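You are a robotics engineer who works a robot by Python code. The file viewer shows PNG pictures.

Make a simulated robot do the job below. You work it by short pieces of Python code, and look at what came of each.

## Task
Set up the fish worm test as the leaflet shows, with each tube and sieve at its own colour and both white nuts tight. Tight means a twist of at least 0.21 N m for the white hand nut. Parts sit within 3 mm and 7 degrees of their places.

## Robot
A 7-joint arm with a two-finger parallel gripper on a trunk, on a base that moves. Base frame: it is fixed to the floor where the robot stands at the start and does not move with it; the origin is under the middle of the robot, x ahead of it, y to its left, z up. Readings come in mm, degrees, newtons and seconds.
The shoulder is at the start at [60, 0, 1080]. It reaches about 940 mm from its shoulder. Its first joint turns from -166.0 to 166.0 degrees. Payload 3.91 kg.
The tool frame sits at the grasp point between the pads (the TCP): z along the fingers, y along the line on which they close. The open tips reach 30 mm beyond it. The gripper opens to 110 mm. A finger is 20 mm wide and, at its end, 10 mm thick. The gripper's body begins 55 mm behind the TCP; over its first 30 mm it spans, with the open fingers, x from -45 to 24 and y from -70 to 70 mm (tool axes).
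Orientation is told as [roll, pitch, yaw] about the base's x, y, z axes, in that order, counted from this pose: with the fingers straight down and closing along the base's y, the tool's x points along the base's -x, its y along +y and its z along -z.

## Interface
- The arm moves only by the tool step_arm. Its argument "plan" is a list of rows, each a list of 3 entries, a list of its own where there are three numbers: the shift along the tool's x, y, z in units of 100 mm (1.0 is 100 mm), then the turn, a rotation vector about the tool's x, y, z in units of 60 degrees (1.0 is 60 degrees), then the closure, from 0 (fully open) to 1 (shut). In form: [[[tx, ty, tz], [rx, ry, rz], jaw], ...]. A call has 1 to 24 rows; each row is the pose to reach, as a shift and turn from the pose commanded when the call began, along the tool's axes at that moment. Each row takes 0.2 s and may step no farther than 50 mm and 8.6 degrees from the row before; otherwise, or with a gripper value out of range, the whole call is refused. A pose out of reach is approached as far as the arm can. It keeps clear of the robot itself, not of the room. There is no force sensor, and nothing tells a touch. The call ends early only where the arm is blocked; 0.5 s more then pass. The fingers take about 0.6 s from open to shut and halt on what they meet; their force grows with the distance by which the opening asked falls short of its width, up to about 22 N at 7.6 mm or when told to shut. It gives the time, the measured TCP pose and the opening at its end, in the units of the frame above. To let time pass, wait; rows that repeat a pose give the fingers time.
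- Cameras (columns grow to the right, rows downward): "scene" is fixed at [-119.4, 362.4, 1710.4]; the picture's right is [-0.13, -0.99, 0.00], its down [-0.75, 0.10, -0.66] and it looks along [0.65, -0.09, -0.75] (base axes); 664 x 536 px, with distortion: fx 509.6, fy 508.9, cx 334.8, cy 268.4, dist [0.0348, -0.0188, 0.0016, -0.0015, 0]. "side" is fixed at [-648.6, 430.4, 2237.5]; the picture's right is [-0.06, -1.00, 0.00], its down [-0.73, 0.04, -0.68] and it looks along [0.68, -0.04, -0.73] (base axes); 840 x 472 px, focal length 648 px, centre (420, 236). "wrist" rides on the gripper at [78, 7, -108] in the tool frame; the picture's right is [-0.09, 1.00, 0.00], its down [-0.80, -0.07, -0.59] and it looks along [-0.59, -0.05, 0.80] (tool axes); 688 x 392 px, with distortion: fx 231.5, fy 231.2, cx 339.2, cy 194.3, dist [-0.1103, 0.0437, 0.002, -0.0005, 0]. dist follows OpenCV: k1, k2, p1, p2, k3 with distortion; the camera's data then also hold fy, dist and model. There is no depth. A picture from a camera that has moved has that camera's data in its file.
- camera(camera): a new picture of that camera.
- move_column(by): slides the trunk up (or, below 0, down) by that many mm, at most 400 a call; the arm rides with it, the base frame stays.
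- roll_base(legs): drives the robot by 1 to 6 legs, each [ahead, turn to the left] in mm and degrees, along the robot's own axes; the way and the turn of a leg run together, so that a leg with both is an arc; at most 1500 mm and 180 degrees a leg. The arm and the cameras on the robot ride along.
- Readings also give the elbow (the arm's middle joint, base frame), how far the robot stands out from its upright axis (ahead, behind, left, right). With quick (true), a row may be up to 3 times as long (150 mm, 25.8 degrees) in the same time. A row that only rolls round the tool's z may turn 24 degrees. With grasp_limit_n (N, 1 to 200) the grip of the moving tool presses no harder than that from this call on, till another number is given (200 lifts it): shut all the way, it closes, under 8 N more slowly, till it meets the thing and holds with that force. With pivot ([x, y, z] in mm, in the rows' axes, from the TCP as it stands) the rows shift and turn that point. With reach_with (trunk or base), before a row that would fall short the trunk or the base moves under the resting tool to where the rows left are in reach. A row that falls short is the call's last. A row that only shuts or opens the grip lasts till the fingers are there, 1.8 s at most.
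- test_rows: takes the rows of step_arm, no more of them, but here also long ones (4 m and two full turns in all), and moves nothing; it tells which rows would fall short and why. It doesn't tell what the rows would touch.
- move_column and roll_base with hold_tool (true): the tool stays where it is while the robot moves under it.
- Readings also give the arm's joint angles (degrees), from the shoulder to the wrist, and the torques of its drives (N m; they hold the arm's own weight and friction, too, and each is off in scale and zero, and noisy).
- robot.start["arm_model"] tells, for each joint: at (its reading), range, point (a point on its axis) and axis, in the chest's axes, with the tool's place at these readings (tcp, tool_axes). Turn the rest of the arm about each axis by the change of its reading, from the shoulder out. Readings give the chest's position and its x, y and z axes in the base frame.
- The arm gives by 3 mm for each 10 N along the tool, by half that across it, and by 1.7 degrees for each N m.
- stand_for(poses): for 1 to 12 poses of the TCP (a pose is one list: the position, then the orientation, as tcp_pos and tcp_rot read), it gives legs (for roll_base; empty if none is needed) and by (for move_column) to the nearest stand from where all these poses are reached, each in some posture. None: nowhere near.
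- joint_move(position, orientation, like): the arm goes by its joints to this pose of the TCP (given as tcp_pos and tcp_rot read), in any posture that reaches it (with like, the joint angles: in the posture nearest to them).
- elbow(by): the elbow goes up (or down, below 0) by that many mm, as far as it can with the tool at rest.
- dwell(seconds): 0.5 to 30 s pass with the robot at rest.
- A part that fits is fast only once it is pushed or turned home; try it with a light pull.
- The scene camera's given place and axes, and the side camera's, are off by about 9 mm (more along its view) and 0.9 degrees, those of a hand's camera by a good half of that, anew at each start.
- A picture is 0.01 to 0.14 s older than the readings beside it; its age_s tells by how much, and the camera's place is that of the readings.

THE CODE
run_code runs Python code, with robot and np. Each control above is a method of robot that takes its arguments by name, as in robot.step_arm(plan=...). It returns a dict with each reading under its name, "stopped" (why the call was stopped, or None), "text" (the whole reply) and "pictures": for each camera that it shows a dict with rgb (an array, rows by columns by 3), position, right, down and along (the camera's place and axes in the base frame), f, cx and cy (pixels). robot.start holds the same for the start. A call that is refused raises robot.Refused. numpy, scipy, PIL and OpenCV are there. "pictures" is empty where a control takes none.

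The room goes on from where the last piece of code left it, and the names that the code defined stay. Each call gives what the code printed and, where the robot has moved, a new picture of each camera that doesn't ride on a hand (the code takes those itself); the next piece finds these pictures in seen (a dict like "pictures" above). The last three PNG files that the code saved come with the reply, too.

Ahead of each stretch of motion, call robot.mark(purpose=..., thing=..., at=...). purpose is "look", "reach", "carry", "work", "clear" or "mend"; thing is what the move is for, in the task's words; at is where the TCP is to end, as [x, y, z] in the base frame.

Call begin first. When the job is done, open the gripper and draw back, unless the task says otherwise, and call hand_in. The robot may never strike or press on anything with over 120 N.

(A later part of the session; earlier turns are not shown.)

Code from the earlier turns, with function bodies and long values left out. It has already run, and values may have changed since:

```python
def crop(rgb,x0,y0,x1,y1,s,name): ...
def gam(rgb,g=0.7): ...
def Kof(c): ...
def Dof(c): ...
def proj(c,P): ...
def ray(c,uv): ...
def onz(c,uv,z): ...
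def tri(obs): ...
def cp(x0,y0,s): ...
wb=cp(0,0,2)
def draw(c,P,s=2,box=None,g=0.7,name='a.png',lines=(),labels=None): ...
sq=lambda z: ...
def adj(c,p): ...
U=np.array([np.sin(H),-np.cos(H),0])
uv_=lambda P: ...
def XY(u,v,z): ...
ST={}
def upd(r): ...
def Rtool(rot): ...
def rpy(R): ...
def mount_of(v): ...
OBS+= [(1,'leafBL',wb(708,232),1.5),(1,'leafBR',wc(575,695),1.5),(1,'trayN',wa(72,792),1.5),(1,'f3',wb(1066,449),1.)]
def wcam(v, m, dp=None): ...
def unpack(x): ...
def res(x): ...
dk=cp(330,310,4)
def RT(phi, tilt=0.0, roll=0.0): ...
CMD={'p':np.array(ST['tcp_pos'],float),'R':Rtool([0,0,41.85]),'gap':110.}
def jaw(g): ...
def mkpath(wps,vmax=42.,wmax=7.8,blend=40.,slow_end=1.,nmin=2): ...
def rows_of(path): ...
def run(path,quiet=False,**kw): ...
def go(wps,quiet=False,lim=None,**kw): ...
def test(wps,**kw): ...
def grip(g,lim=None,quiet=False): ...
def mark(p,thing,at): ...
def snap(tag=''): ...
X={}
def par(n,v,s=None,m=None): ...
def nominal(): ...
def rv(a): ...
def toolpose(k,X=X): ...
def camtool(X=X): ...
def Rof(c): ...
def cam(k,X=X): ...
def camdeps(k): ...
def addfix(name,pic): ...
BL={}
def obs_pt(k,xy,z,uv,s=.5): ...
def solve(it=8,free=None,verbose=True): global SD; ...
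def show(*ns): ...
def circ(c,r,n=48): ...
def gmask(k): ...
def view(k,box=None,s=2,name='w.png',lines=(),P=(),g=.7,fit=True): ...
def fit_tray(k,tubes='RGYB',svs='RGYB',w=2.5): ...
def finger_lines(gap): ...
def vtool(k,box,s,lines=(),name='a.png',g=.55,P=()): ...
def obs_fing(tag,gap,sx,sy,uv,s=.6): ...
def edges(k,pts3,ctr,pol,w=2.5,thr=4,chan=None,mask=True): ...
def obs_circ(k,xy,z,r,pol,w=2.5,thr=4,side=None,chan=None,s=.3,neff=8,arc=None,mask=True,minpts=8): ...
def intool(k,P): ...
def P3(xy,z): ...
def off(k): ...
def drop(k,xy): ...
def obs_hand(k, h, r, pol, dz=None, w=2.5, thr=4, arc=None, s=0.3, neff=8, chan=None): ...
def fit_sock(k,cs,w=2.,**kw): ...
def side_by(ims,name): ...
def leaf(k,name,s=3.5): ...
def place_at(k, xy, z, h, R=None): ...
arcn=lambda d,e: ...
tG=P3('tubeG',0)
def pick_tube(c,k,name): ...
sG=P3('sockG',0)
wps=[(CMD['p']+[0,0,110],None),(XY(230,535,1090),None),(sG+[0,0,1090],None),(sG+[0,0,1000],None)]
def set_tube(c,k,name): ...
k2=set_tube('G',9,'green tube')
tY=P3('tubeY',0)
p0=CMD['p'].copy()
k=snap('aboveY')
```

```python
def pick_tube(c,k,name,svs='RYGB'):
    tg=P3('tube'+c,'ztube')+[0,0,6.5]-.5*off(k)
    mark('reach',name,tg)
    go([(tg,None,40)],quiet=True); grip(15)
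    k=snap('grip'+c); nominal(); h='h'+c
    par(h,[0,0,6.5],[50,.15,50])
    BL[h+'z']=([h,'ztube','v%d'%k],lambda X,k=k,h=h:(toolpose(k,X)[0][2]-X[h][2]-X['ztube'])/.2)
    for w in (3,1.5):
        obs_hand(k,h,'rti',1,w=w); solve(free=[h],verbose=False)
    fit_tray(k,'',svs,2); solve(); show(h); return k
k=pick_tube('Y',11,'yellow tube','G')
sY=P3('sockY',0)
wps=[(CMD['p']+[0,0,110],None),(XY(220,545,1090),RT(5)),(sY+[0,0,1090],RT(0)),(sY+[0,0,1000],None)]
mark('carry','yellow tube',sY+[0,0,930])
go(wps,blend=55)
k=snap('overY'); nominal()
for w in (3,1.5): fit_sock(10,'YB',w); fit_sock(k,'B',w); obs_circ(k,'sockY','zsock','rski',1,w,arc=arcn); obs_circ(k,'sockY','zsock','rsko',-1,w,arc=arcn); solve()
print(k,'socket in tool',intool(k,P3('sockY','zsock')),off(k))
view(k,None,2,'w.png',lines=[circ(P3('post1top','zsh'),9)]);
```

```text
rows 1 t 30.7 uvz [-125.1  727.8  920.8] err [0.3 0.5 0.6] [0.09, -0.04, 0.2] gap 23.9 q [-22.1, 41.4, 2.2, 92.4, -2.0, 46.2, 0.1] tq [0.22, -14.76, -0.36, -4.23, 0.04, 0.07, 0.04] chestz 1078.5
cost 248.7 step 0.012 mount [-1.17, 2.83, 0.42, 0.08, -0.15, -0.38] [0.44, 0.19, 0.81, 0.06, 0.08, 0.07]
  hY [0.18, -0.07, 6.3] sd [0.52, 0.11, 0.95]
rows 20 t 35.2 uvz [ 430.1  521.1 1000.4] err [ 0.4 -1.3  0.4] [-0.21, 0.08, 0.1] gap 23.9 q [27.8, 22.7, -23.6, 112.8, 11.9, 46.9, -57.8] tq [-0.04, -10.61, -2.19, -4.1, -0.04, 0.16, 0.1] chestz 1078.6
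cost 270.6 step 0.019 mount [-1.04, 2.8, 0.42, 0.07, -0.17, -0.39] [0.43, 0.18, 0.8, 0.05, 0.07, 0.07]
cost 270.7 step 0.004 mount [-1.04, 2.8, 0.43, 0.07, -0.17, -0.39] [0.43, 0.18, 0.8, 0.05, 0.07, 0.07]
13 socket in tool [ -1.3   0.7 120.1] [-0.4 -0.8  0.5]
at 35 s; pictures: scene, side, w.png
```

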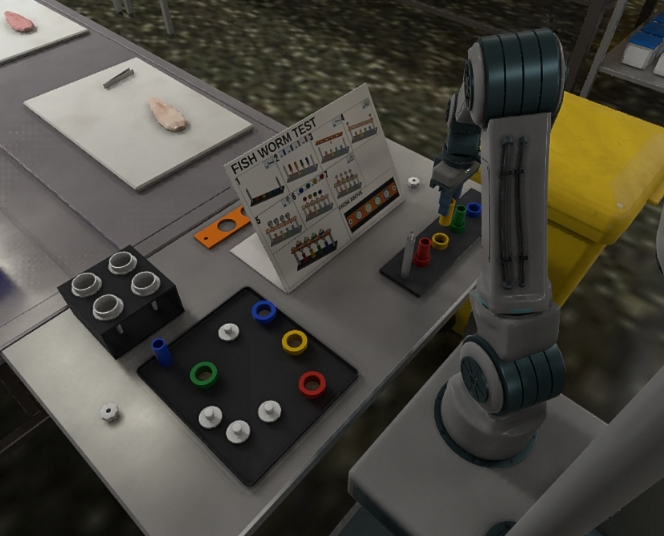

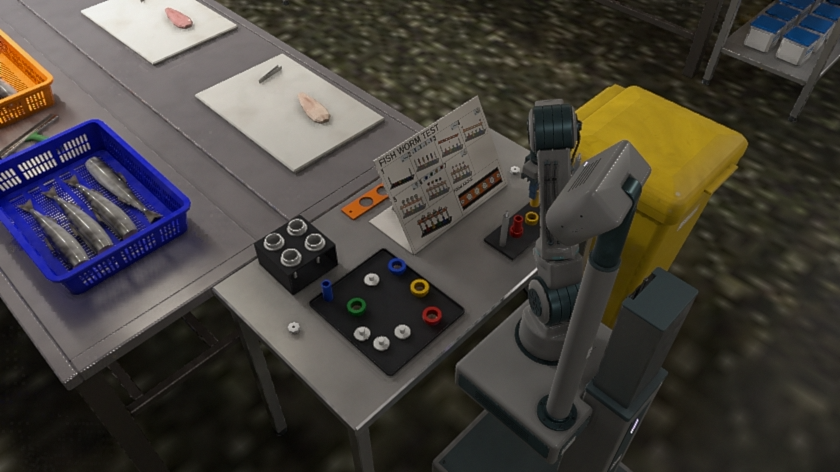

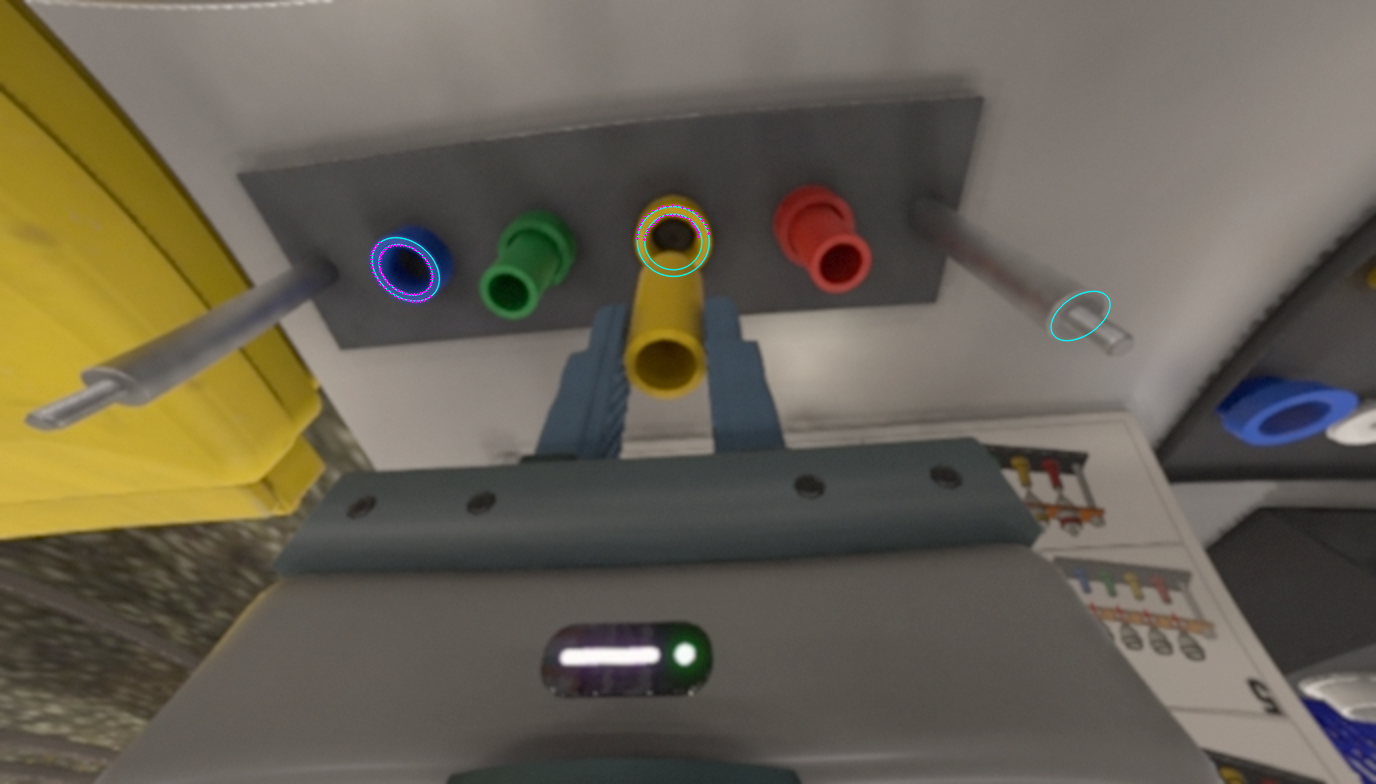

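```python
def set_tube(c,k,name):
    tg=P3('sock'+c,923.)-CMD['R']@(X['h'+c]+[.4,0,0])-.4*off(k)
    go([(tg+[0,0,30],None),(tg,None)],vmax=22,slow_end=2.5,blend=5)
    e=ST['tcp_pos'][2]-tg[2]; k2=snap('in'+c); nominal()
    print('top z',toolpose(k2)[0][2]-X['h'+c][2])
    if e>4.: raise RuntimeError('not seated')
    mark('clear',name,CMD['p']+[0,0,125])
    run([(CMD['p']+[0,0,1],CMD['R'],44.),(CMD['p']+[0,0,1],CMD['R'],44.)],quiet=True)
    return k2
k2=set_tube('Y',13,'yellow tube')
tB=P3('tubeB',0)
mark('reach','blue tube',tB+[0,0,920])
p0=CMD['p'].copy()
go([(np.r_[p0[:2],1065],None,44),(XY(230,545,1065),RT(10)),(tB+[0,0,1050],RT(40)),(tB+[0,0,985],RT(40),42)],blend=50)
k=snap('aboveB'); nominal()
for w in (3,1.5): fit_tray(k,'B','GB',w); solve()
print(k,intool(k,P3('tubeB','ztube')),off(k))
view(k2,None,2,'a.png');view(k,None,2,'w.png');
```

```text
rows 6 t 36.7 uvz [429.2 522.9 931.2] err [-0.3 -0.4  2.1] [-0.28, 0.02, 0.0] gap 23.9 q [29.6, 30.1, -21.4, 115.4, 17.0, 37.5, -61.9] tq [0.14, -10.34, -1.92, -3.3, 0.0, 0.01, 0.05] chestz 1078.2
top z 924.9404345234065
rows 21 t 42.2 uvz [-178.6  734.7  984.1] err [-0.9  0.7 -0.9] [0.06, -0.31, 0.2] gap 42.0 q [-25.5, 39.9, 4.0, 82.8, -3.3, 57.3, -9.6] tq [0.28, -15.03, -0.39, -4.61, 0.09, -0.01, 0.02] chestz 1079.0
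cost 278.8 step 0.008 mount [-1.09, 2.87, 0.42, 0.07, -0.14, -0.38] [0.41, 0.18, 0.78, 0.05, 0.07, 0.07]
cost 278.6 step 0.015 mount [-1.09, 2.87, 0.42, 0.07, -0.14, -0.38] [0.41, 0.18, 0.78, 0.05, 0.07, 0.07]
15 [ 1.   0.2 70.6] [ 0.1  0.8 -0.3]
at 42 s; pictures: scene, side, a.png, w.png
```

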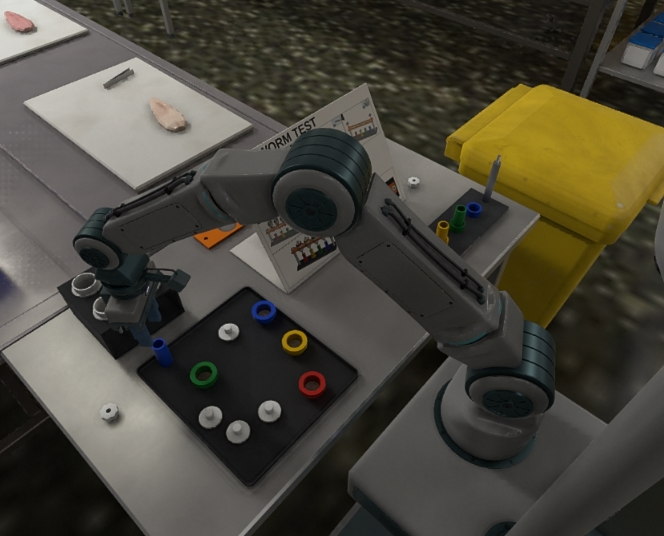

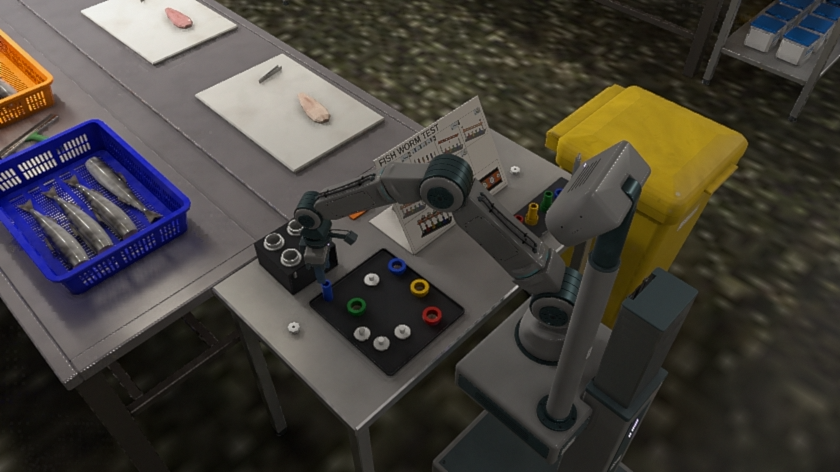

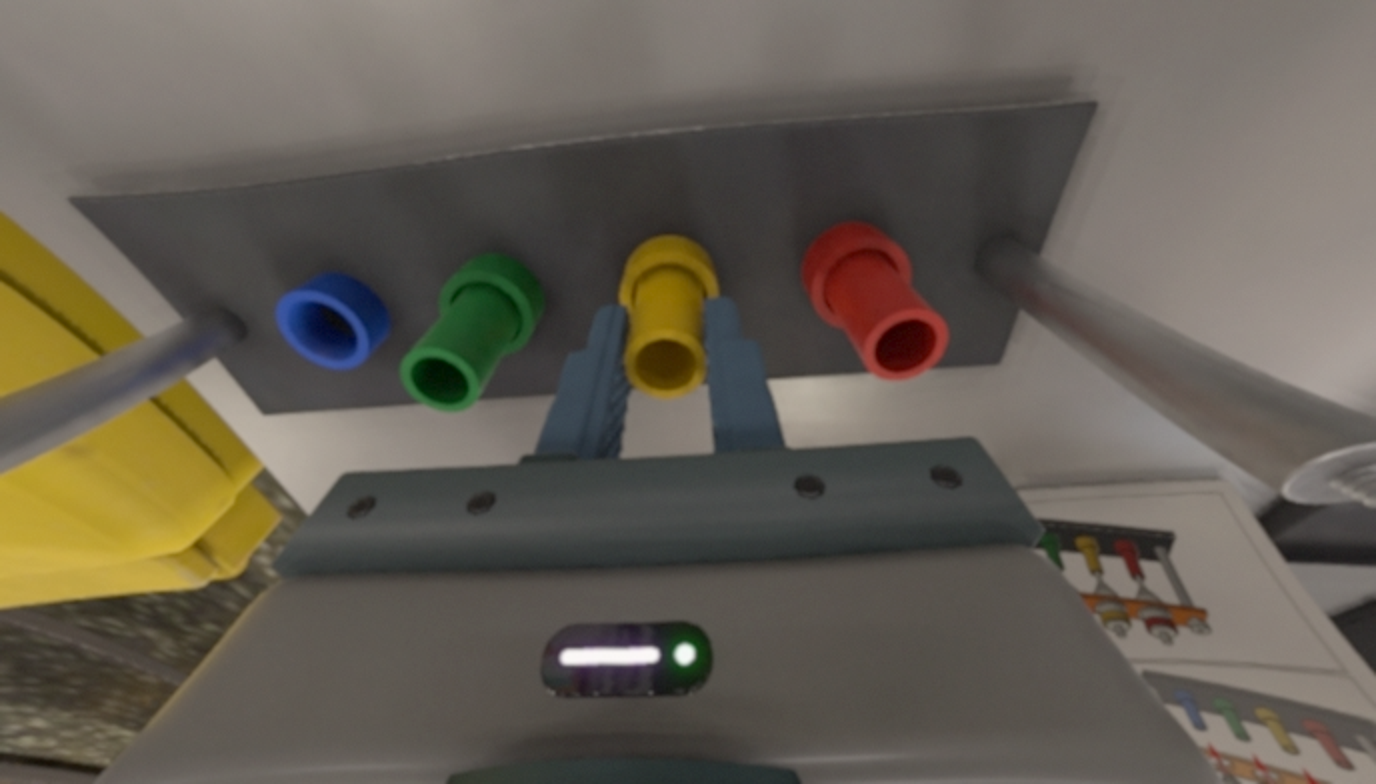

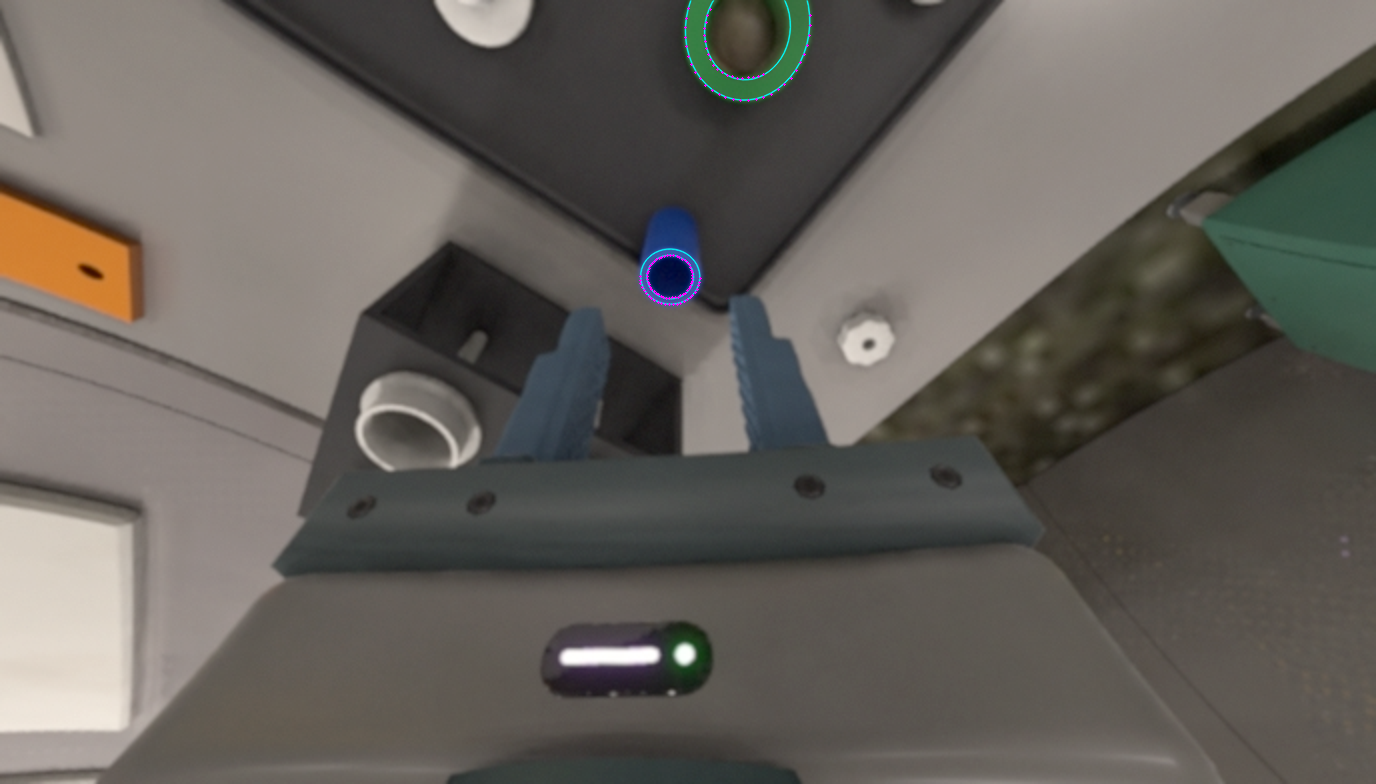

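```python
k=pick_tube('B',15,'blue tube','G')
sB=P3('sockB',0)
wps=[(CMD['p']+[0,0,110],None),(XY(220,545,1090),RT(48)),(sB+[0,0,1090],RT(60)),(sB+[0,0,1000],None)]
test(wps)
mark('carry','blue tube',sB+[0,0,930])
go(wps,blend=50,vmax=47)
k=snap('overB'); nominal()
for w in (3,1.5): fit_sock(14,'B',w); obs_circ(k,'sockB','zsock','rski',1,w,arc=arcn); obs_circ(k,'sockB','zsock','rsko',-1,w,arc=arcn); solve()
print(k,'socket in tool',intool(k,P3('sockB','zsock')),off(k))
par('post2top',X['sockB']+X['sockR']-X['post1top'])
print(intool(k,P3('post2top','zpost')))
view(k,None,2,'w.png',lines=[circ(P3('post2top','zsh'),9)]);
```

```text
rows 1 t 43.7 uvz [-176.7  732.5  921.7] err [ 0.6 -1.2  0.9] [0.21, 0.07, 0.1] gap 24.0 q [-25.2, 44.8, 4.1, 85.3, -3.5, 50.0, -9.6] tq [-0.07, -15.32, -0.32, -4.24, 0.04, 0.02, 0.1] chestz 1079.0
cost 281.2 step 0.007 mount [-0.92, 2.79, 0.26, 0.07, -0.14, -0.41] [0.4, 0.17, 0.77, 0.05, 0.07, 0.07]
  hB [-0.39, 0.02, 7.21] sd [0.54, 0.11, 0.98]
every row is in reach
rows 22 t 48.6 uvz [ 574.6  522.6 1000.3] err [ 1.  -0.8  0.3] [0.04, -0.2, 0.1] gap 24.0 q [44.4, 36.8, -19.0, 88.0, 13.5, 57.2, -127.1] tq [-0.27, -14.24, -2.29, -4.59, -0.06, -0.03, 0.09] chestz 1080.5
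cost 291.0 step 0.017 mount [-0.98, 2.85, 0.3, 0.06, -0.13, -0.42] [0.38, 0.17, 0.75, 0.05, 0.07, 0.06]
cost 291.5 step 0.018 mount [-0.99, 2.84, 0.3, 0.06, -0.13, -0.42] [0.38, 0.17, 0.75, 0.05, 0.07, 0.06]
17 socket in tool [ -1.2   0.9 119.9] [ 0.6 -0.9  0.1]
[ 52.5 -31.5   1.5]
at 49 s; pictures: scene, side, w.png
```

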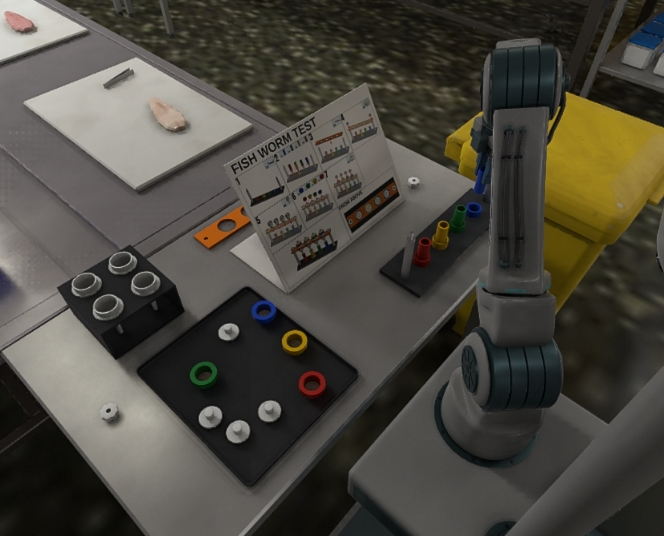

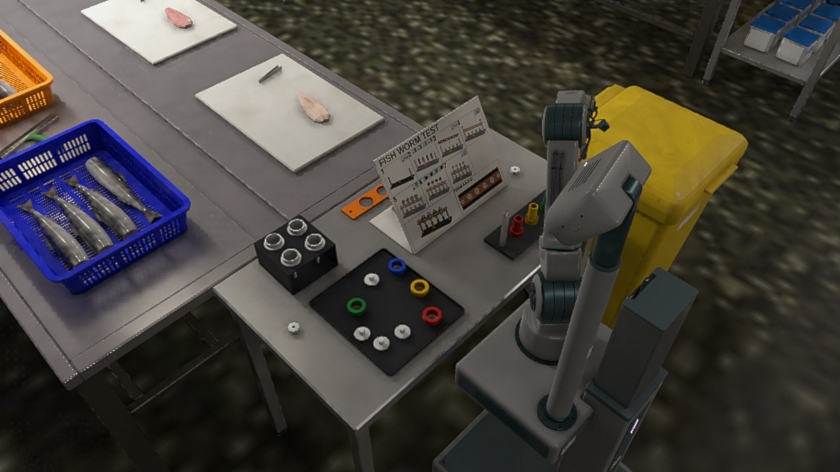

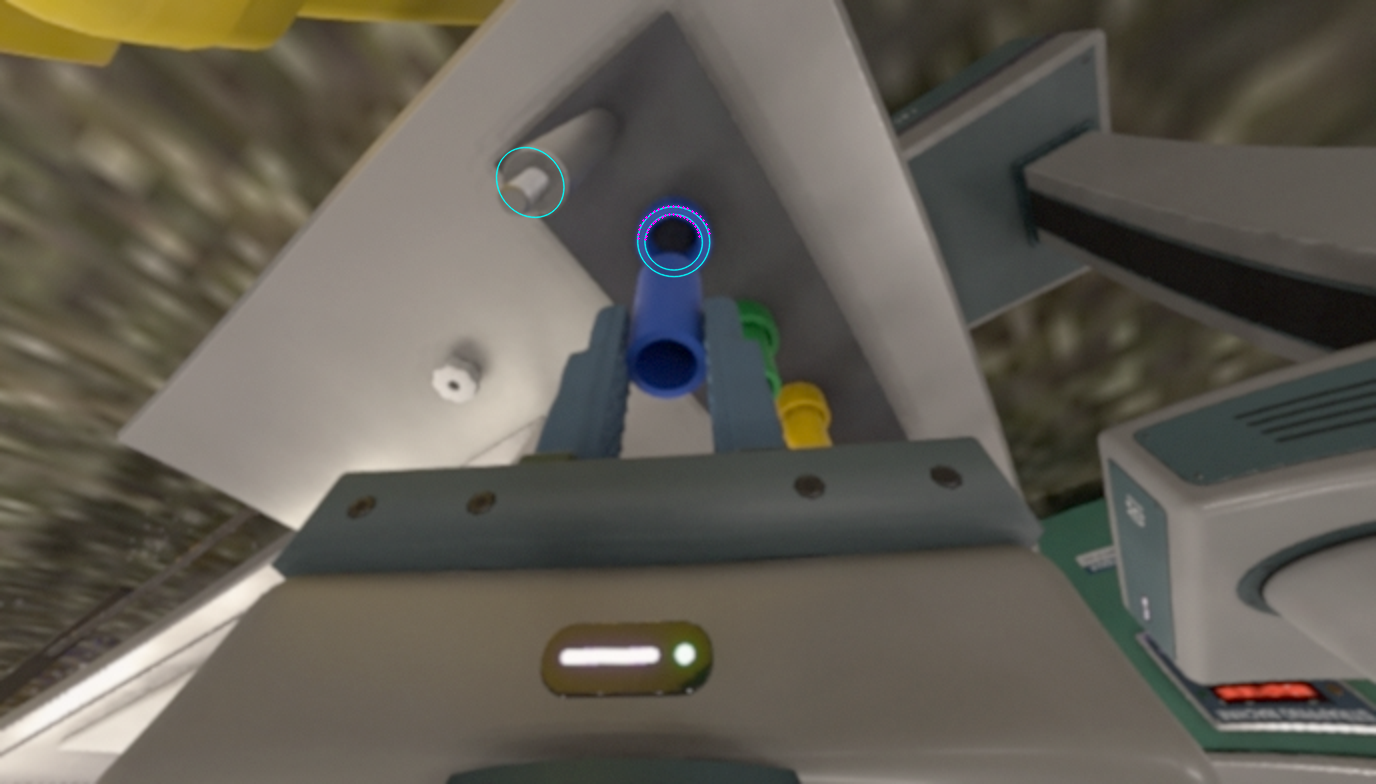

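```python
k2=set_tube('B',17,'blue tube')
view(k2,None,2,'w.png',lines=[circ(P3('post2top','zsh'),9)]);
view(17,(470,130,688,392),4,'a.png');view(k2,(470,130,688,392),4,'b.png');
```

```text
rows 5 t 49.9 uvz [573.4 525.  931.9] err [0.2 1.6 1.7] [0.14, -0.18, 0.1] gap 24.0 q [44.8, 42.5, -18.3, 90.8, 16.4, 49.3, -129.2] tq [-0.21, -12.96, -1.95, -3.41, -0.05, -0.11, 0.12] chestz 1081.0
top z 924.5378545819397
at 51 s; pictures: scene, side, w.png, a.png, b.png
```

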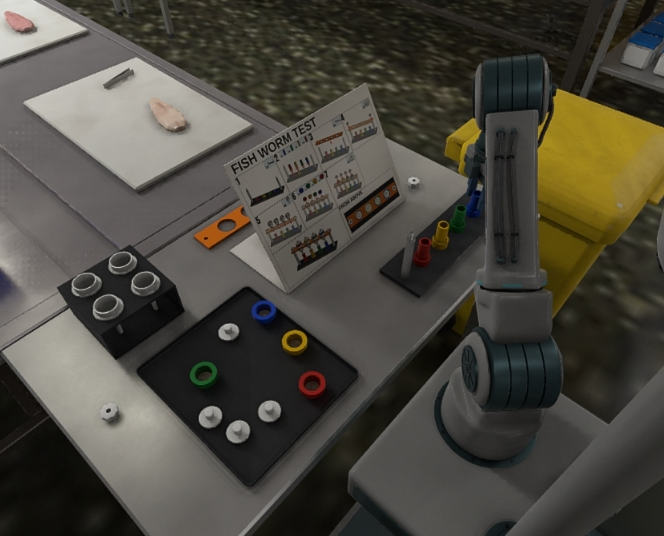

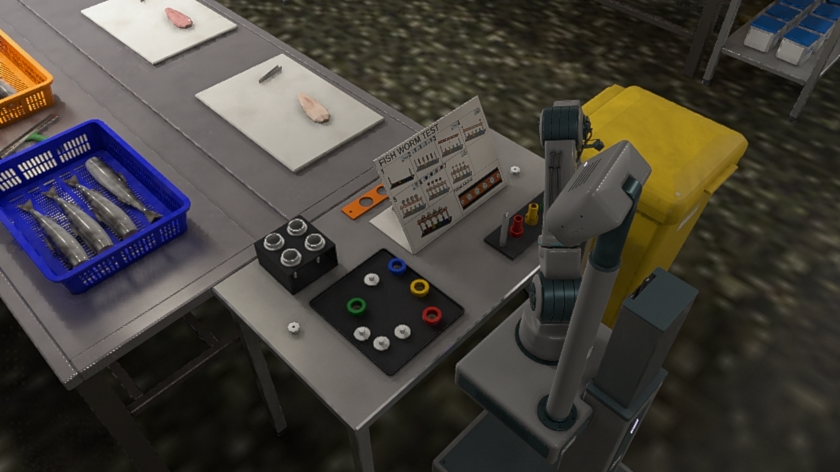

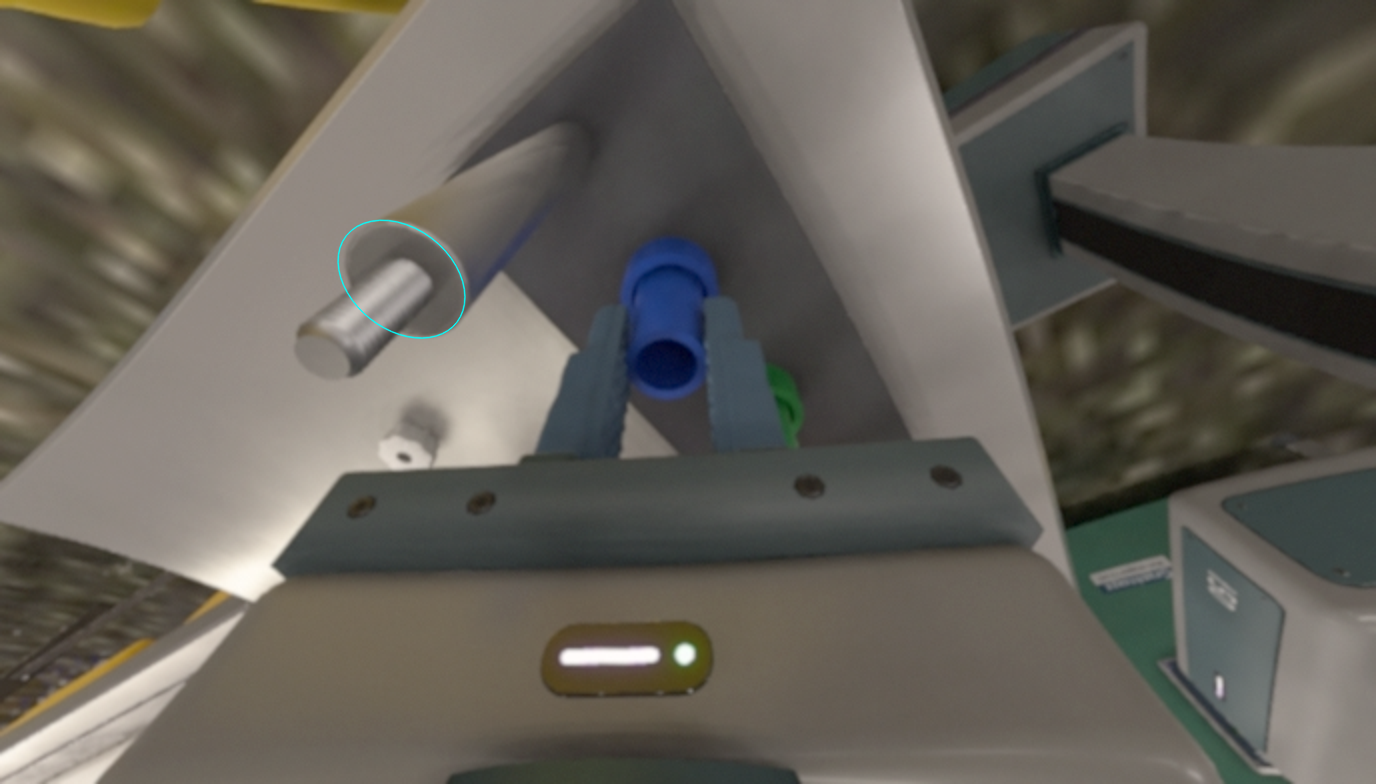

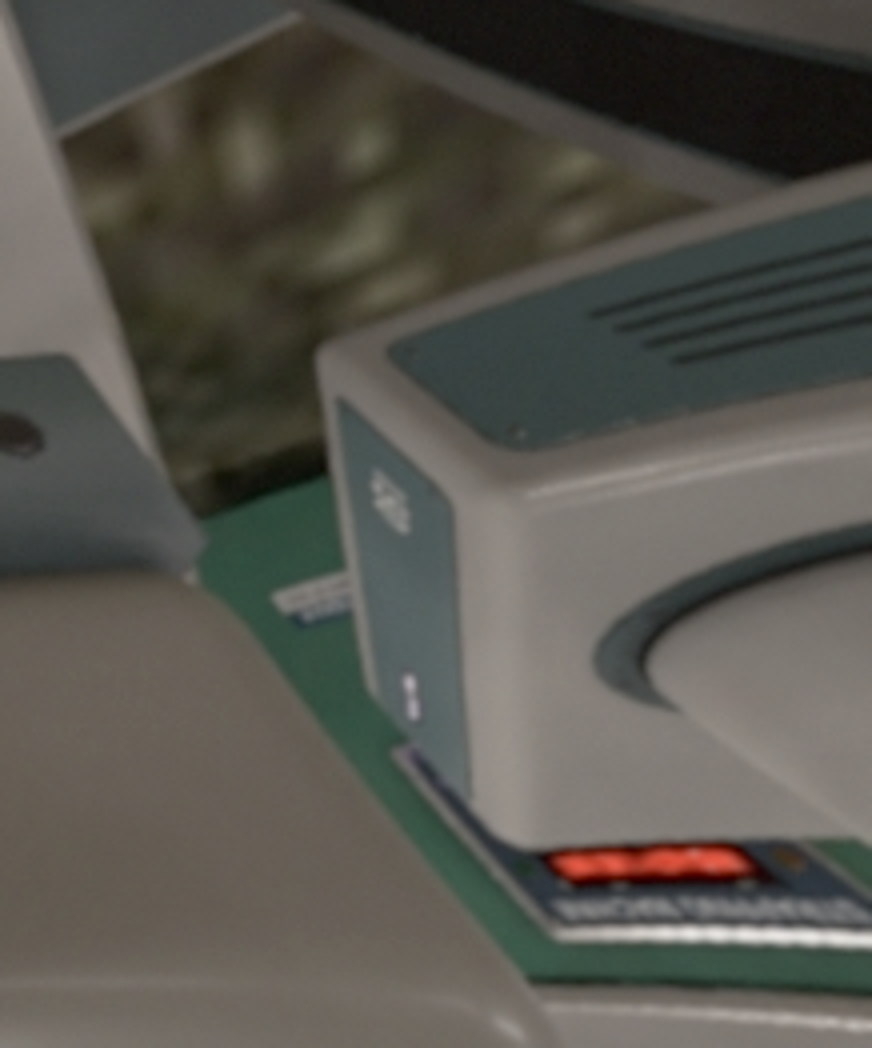

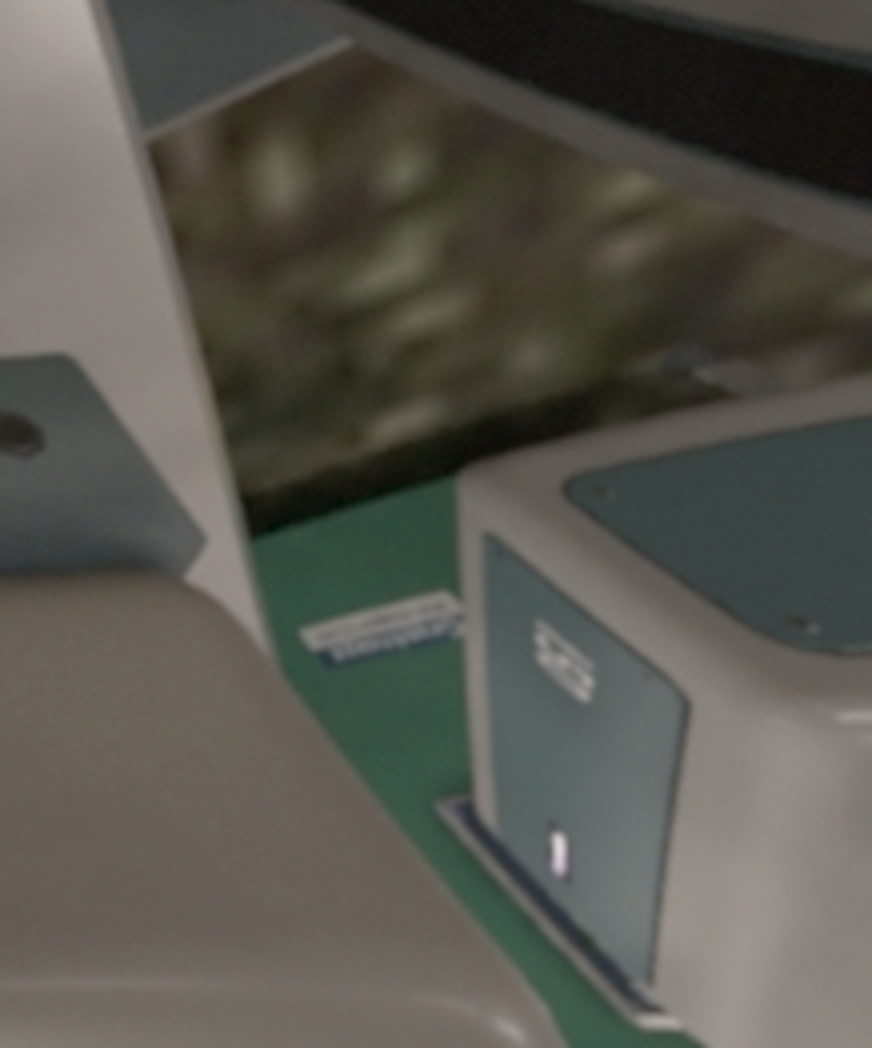

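```python
q=cp(470,130,4); c17,c18=cam(17),cam(18); cS=cam('S')
for nm,o in dict(screwLow=[(c17,q(410,352)),(c18,q(605,493))],screwTop=[(c17,q(517,432)),(c18,q(802,625))],panelLow=[(c17,q(338,398)),(c18,q(485,530))],panelTop=[(c17,q(453,507)),(c18,q(690,705))],
    botFR=[(c17,q(318,350)),(c18,q(458,470))],botFL=[(c17,q(371,692)),(c18,q(480,822)),(cS,dk(73,730))],topFL=[(c17,q(510,845)),(cS,dk(76,645))],topFR=[(c17,q(505,495)),(cS,dk(550,100))],light=[(c17,q(411,697)),(c18,q(558,852))]).items():
    P,e=tri(o); print(nm,uv_(P),e)
print(uv_(np.array(ST['chest position'])))
a=view(11,(0,70,180,250),5,None);b=view(12,(0,70,180,290),5,None); side_by([a,b],'a.png')
a=view(15,(0,30,130,200),6,None);b=view(16,(0,60,130,230),6,None); side_by([a,b],'b.png')
```

```text
screwLow [238.3 305.9 856.6] [array([-0.1,  0.1]), array([ 0.1, -0.1])]
screwTop [235.3 304.5 896.8] [array([-0.6,  0.3]), array([ 1.2, -0.2])]
panelLow [202.1 324.3 842.5] [array([-0.3,  0.2]), array([ 0.4, -0.2])]
panelTop [214.3 329.7 905.4] [array([-0.7,  0.3]), array([ 1.3, -0.2])]
botFR [214.7 319.6 825.8] [array([-0.1,  0.1]), array([ 0.1, -0.1])]
botFL [-120.9  322.6  835.4] [array([0.2, 0.2]), array([ 1.3, -0.8]), array([-1.6, -1.1])]
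topFL [-116.8  322.7  915.3] [array([-0.5,  0.2]), array([0.6, 0.3])]
topFR [224.4 322.2 911.3] [array([-3.5,  1.3]), array([2.1, 0.6])]
light [-30.5 327.9 873.8] [array([-0.2,  0.1]), array([ 0.3, -0. ])]
[ 100.4  157.1 1080.8]
at 51 s; pictures: a.png, b.png
```

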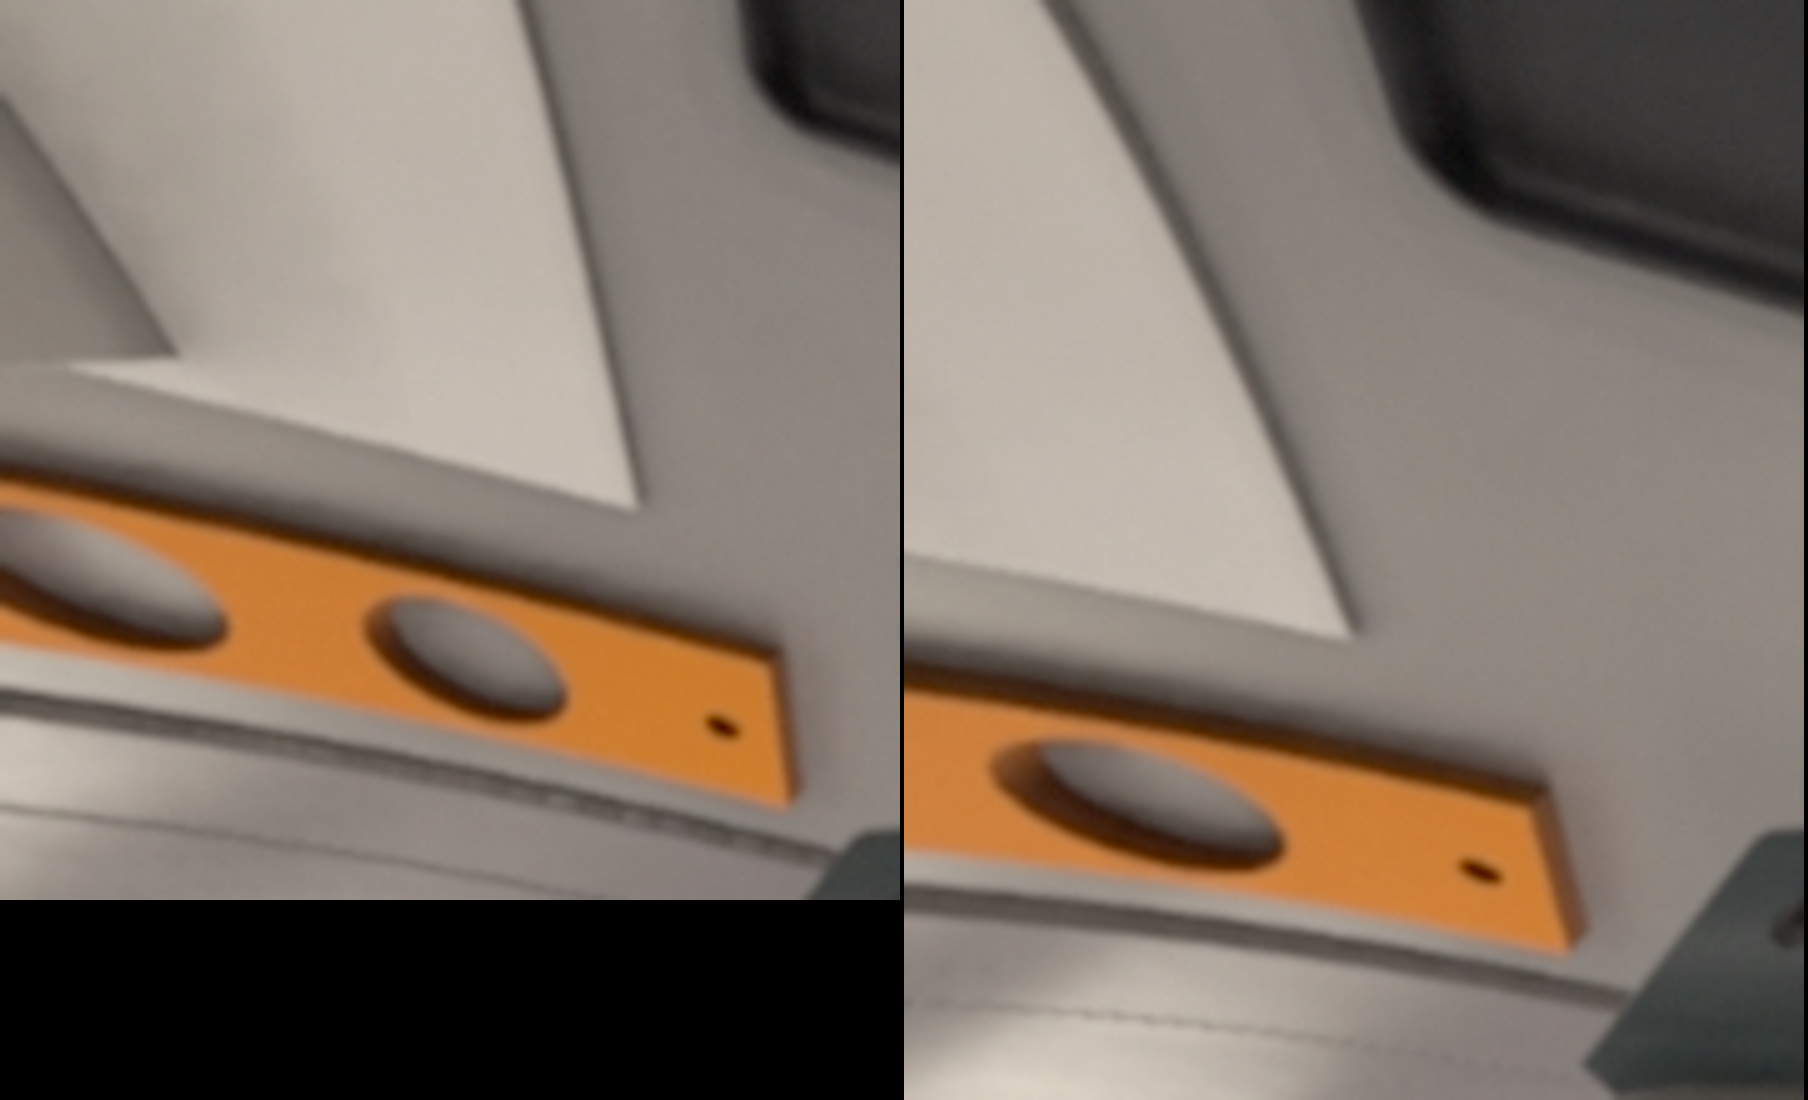

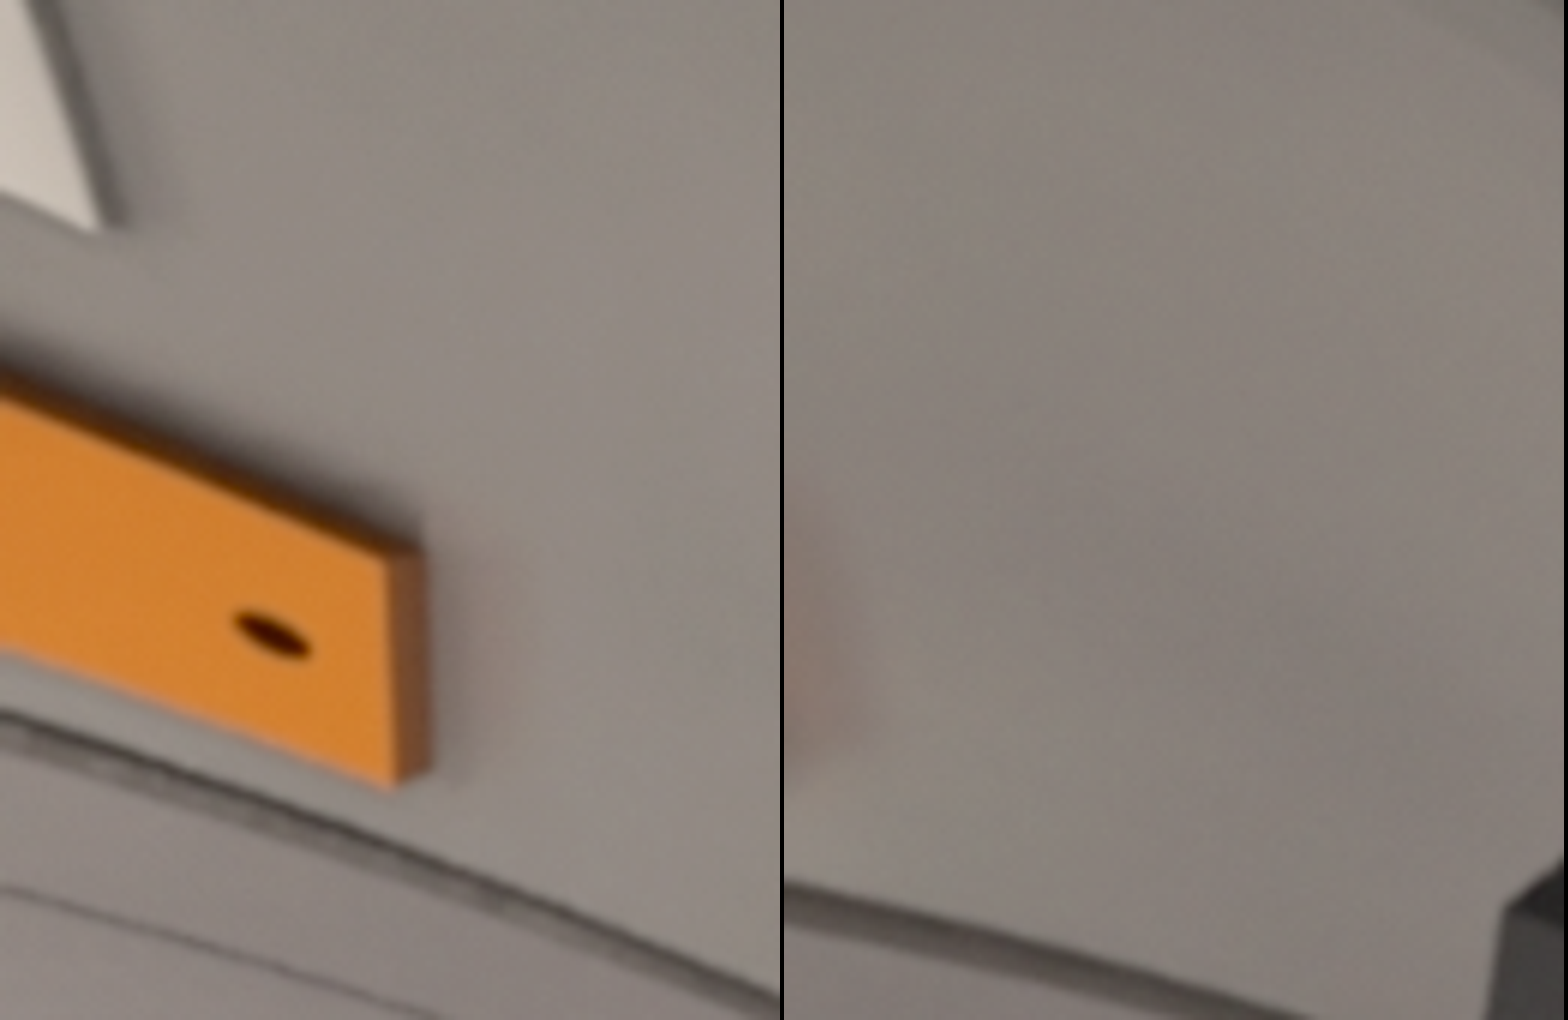

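```python
q=cp(0,70,5); q2=cp(0,30,6)
par('zfoot',855.)
for kk in 'SD':
    b=[o for o in OBS if o[0]==kk and o[1]=='leafFoot'][0]; drop(kk,'leafFoot'); obs_pt(kk,'leafFoot','zfoot',b[2],1.)
for k,n,z,uv in [(11,'barhole','zbar',q(722,727)),(11,'barc2','zbar',q(770,660)),(11,'barc1','zbar',q(789,807)),(11,'leafFoot','zfoot',q(637,509)),
 (12,'barhole','zbar',q(1481-904,871)),(12,'barc2','zbar',q(1530-904,803)),(12,'barc1','zbar',q(1570-904,955)),(12,'leafFoot','zfoot',q(1353-904,638)),
 (15,'barhole','zbar',q2(272,636)),(15,'barc2','zbar',q2(386,568)),(15,'barc1','zbar',q2(394,793)),(15,'leafFoot','zfoot',q2(100,236))]: obs_pt(k,n,z,uv,.8)
par('zbarb',853.)
for k,n,uv in [(15,'barc2',q2(424,549)),(15,'barc1',q2(431,765)),(12,'barc2',q(1548-904,782)),(12,'barc1',q(1585-904,930))]: obs_pt(k,n,'zbarb',uv,.8)
par('rbig',19.5); solve()
par('barbig2',X['barbig']+72*U[:2])
for w in (3,2):
    for k in (11,12): obs_circ(k,'barbig','zbar','rbig',1,w,chan=[1,0,-1])
    obs_circ(11,'barbig2','zbar','rbig',1,w*1.5,chan=[1,0,-1]); solve()
show('barhole','barbig','barbig2','barc1','barc2','zbar','zbarb','rbig','leafFoot','zfoot','leafTL','leafTR','zlt','leafBL','leafBR','ztab')
print('strut foot',uv_(onz(cam(11),q(178,356),X['zfoot'][0])),uv_(onz(cam(11),q(0,95),X['zfoot'][0])))
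view(11,(0,70,180,250),5,'a.png');
print('post2',[uv_(onz(cam(k),uv,X['zsh'][0])) for k,uv in [(18,wb(402,279)),(17,wb(531,182))]])
```

```text
cost 303.2 step 0.013 mount [-1.05, 2.81, 0.25, 0.05, -0.12, -0.41] [0.38, 0.17, 0.75, 0.05, 0.07, 0.06]
cost 307.7 step 0.013 mount [-1.06, 2.8, 0.24, 0.05, -0.12, -0.41] [0.38, 0.16, 0.75, 0.05, 0.07, 0.06]
cost 310.7 step 0.014 mount [-1.1, 2.8, 0.24, 0.05, -0.11, -0.41] [0.38, 0.16, 0.75, 0.05, 0.07, 0.06]
  barhole [757.0, 565.41] uv [81.42, 941.33] sd [2.56, 0.81]
  barbig [797.92, 518.36] uv [143.77, 940.58] sd [2.88, 0.61]
  barbig2 [845.53, 463.47] uv [216.43, 939.62] sd [3.23, 0.77]
  barc1 [768.08, 595.19] uv [66.56, 969.42] sd [2.62, 0.94]
  barc2 [723.65, 557.02] uv [65.5, 910.85] sd [2.35, 0.73]
  zbar [854.2] sd [1.88]
  zbarb [847.45] sd [1.98]
  rbig [23.15] sd [0.21]
  leafFoot [718.0, 510.42] uv [96.53, 875.63] sd [4.38, 0.67]
  zfoot [848.13] sd [3.31]
  leafTL [688.69, 482.84] uv [97.63, 835.4] sd [31.77, 4.79]
  leafTR [969.71, 167.93] uv [519.7, 835.73] sd [40.92, 7.85]
  zlt [1109.17] sd [24.45]
  leafBL [571.16, 382.29] uv [94.53, 680.76] sd [2.15, 2.15]
  leafBR [849.05, 69.12] uv [513.21, 679.91] sd [4.36, 2.64]
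  ztab [851.65] sd [2.36]
strut foot [180.5 864.9 848.1] [180.6 811.5 848.1]
post2 [array([636.3, 524. , 980.7]), array([636. , 523.9, 980.7])]
at 51 s; pictures: a.png
```

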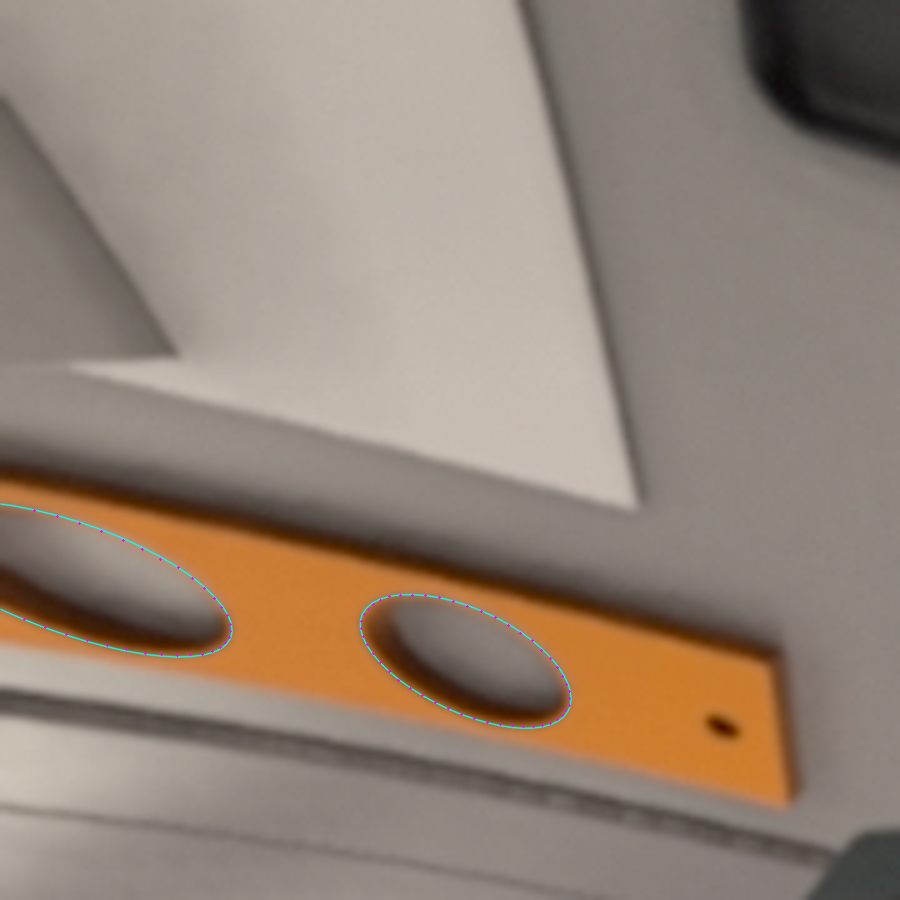

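```python
def after_column(r,by):
    CMD['p']=CMD['p']+[0,0,by]; print('err',uv_(np.array(r['tcp_pos'])-CMD['p']),r['chest position'],r['trunk travel left (down, up)'],r['stopped'])
mark('clear','blue tube',CMD['p']+[0,0,85])
r=upd(robot.move_column(by=85)); after_column(r,85)
mark('reach','orange bar',XY(251,939,882))
p0=CMD['p'].copy()
wps=[(np.r_[p0[:2],1110],None,44),(XY(430,650,1185),RT(25),50),(XY(251,795,1185),RT(0),54)]
test(wps)
go(wps,blend=60)
k=snap('preRoll'); nominal()
view(k,None,2,'w.png',lines=[[P3('leafBL','ztab'),P3('leafTL','zlt')],np.linspace(P3('leafTL','zlt'),P3('leafTR','zlt'),20)]);
addfix('S19',seen['scene']);
```

```text
err [-0.2  0.7 -0.2] [183.4, 29.7, 1165.1] [-610.0, 0.0] None
every row is in reach
rows 14 t 55.6 uvz [ 249.9  795.2 1184. ] err [-1.1  0.2 -1. ] [-0.08, -0.21, 0.1] gap 53.0 q [-2.1, 38.3, -29.0, 70.7, 18.0, 75.4, -26.1] tq [0.1, -14.93, -2.56, -4.74, 0.1, 0.01, 0.01] chestz 1165.6
at 56 s; pictures: scene, side, w.png
```

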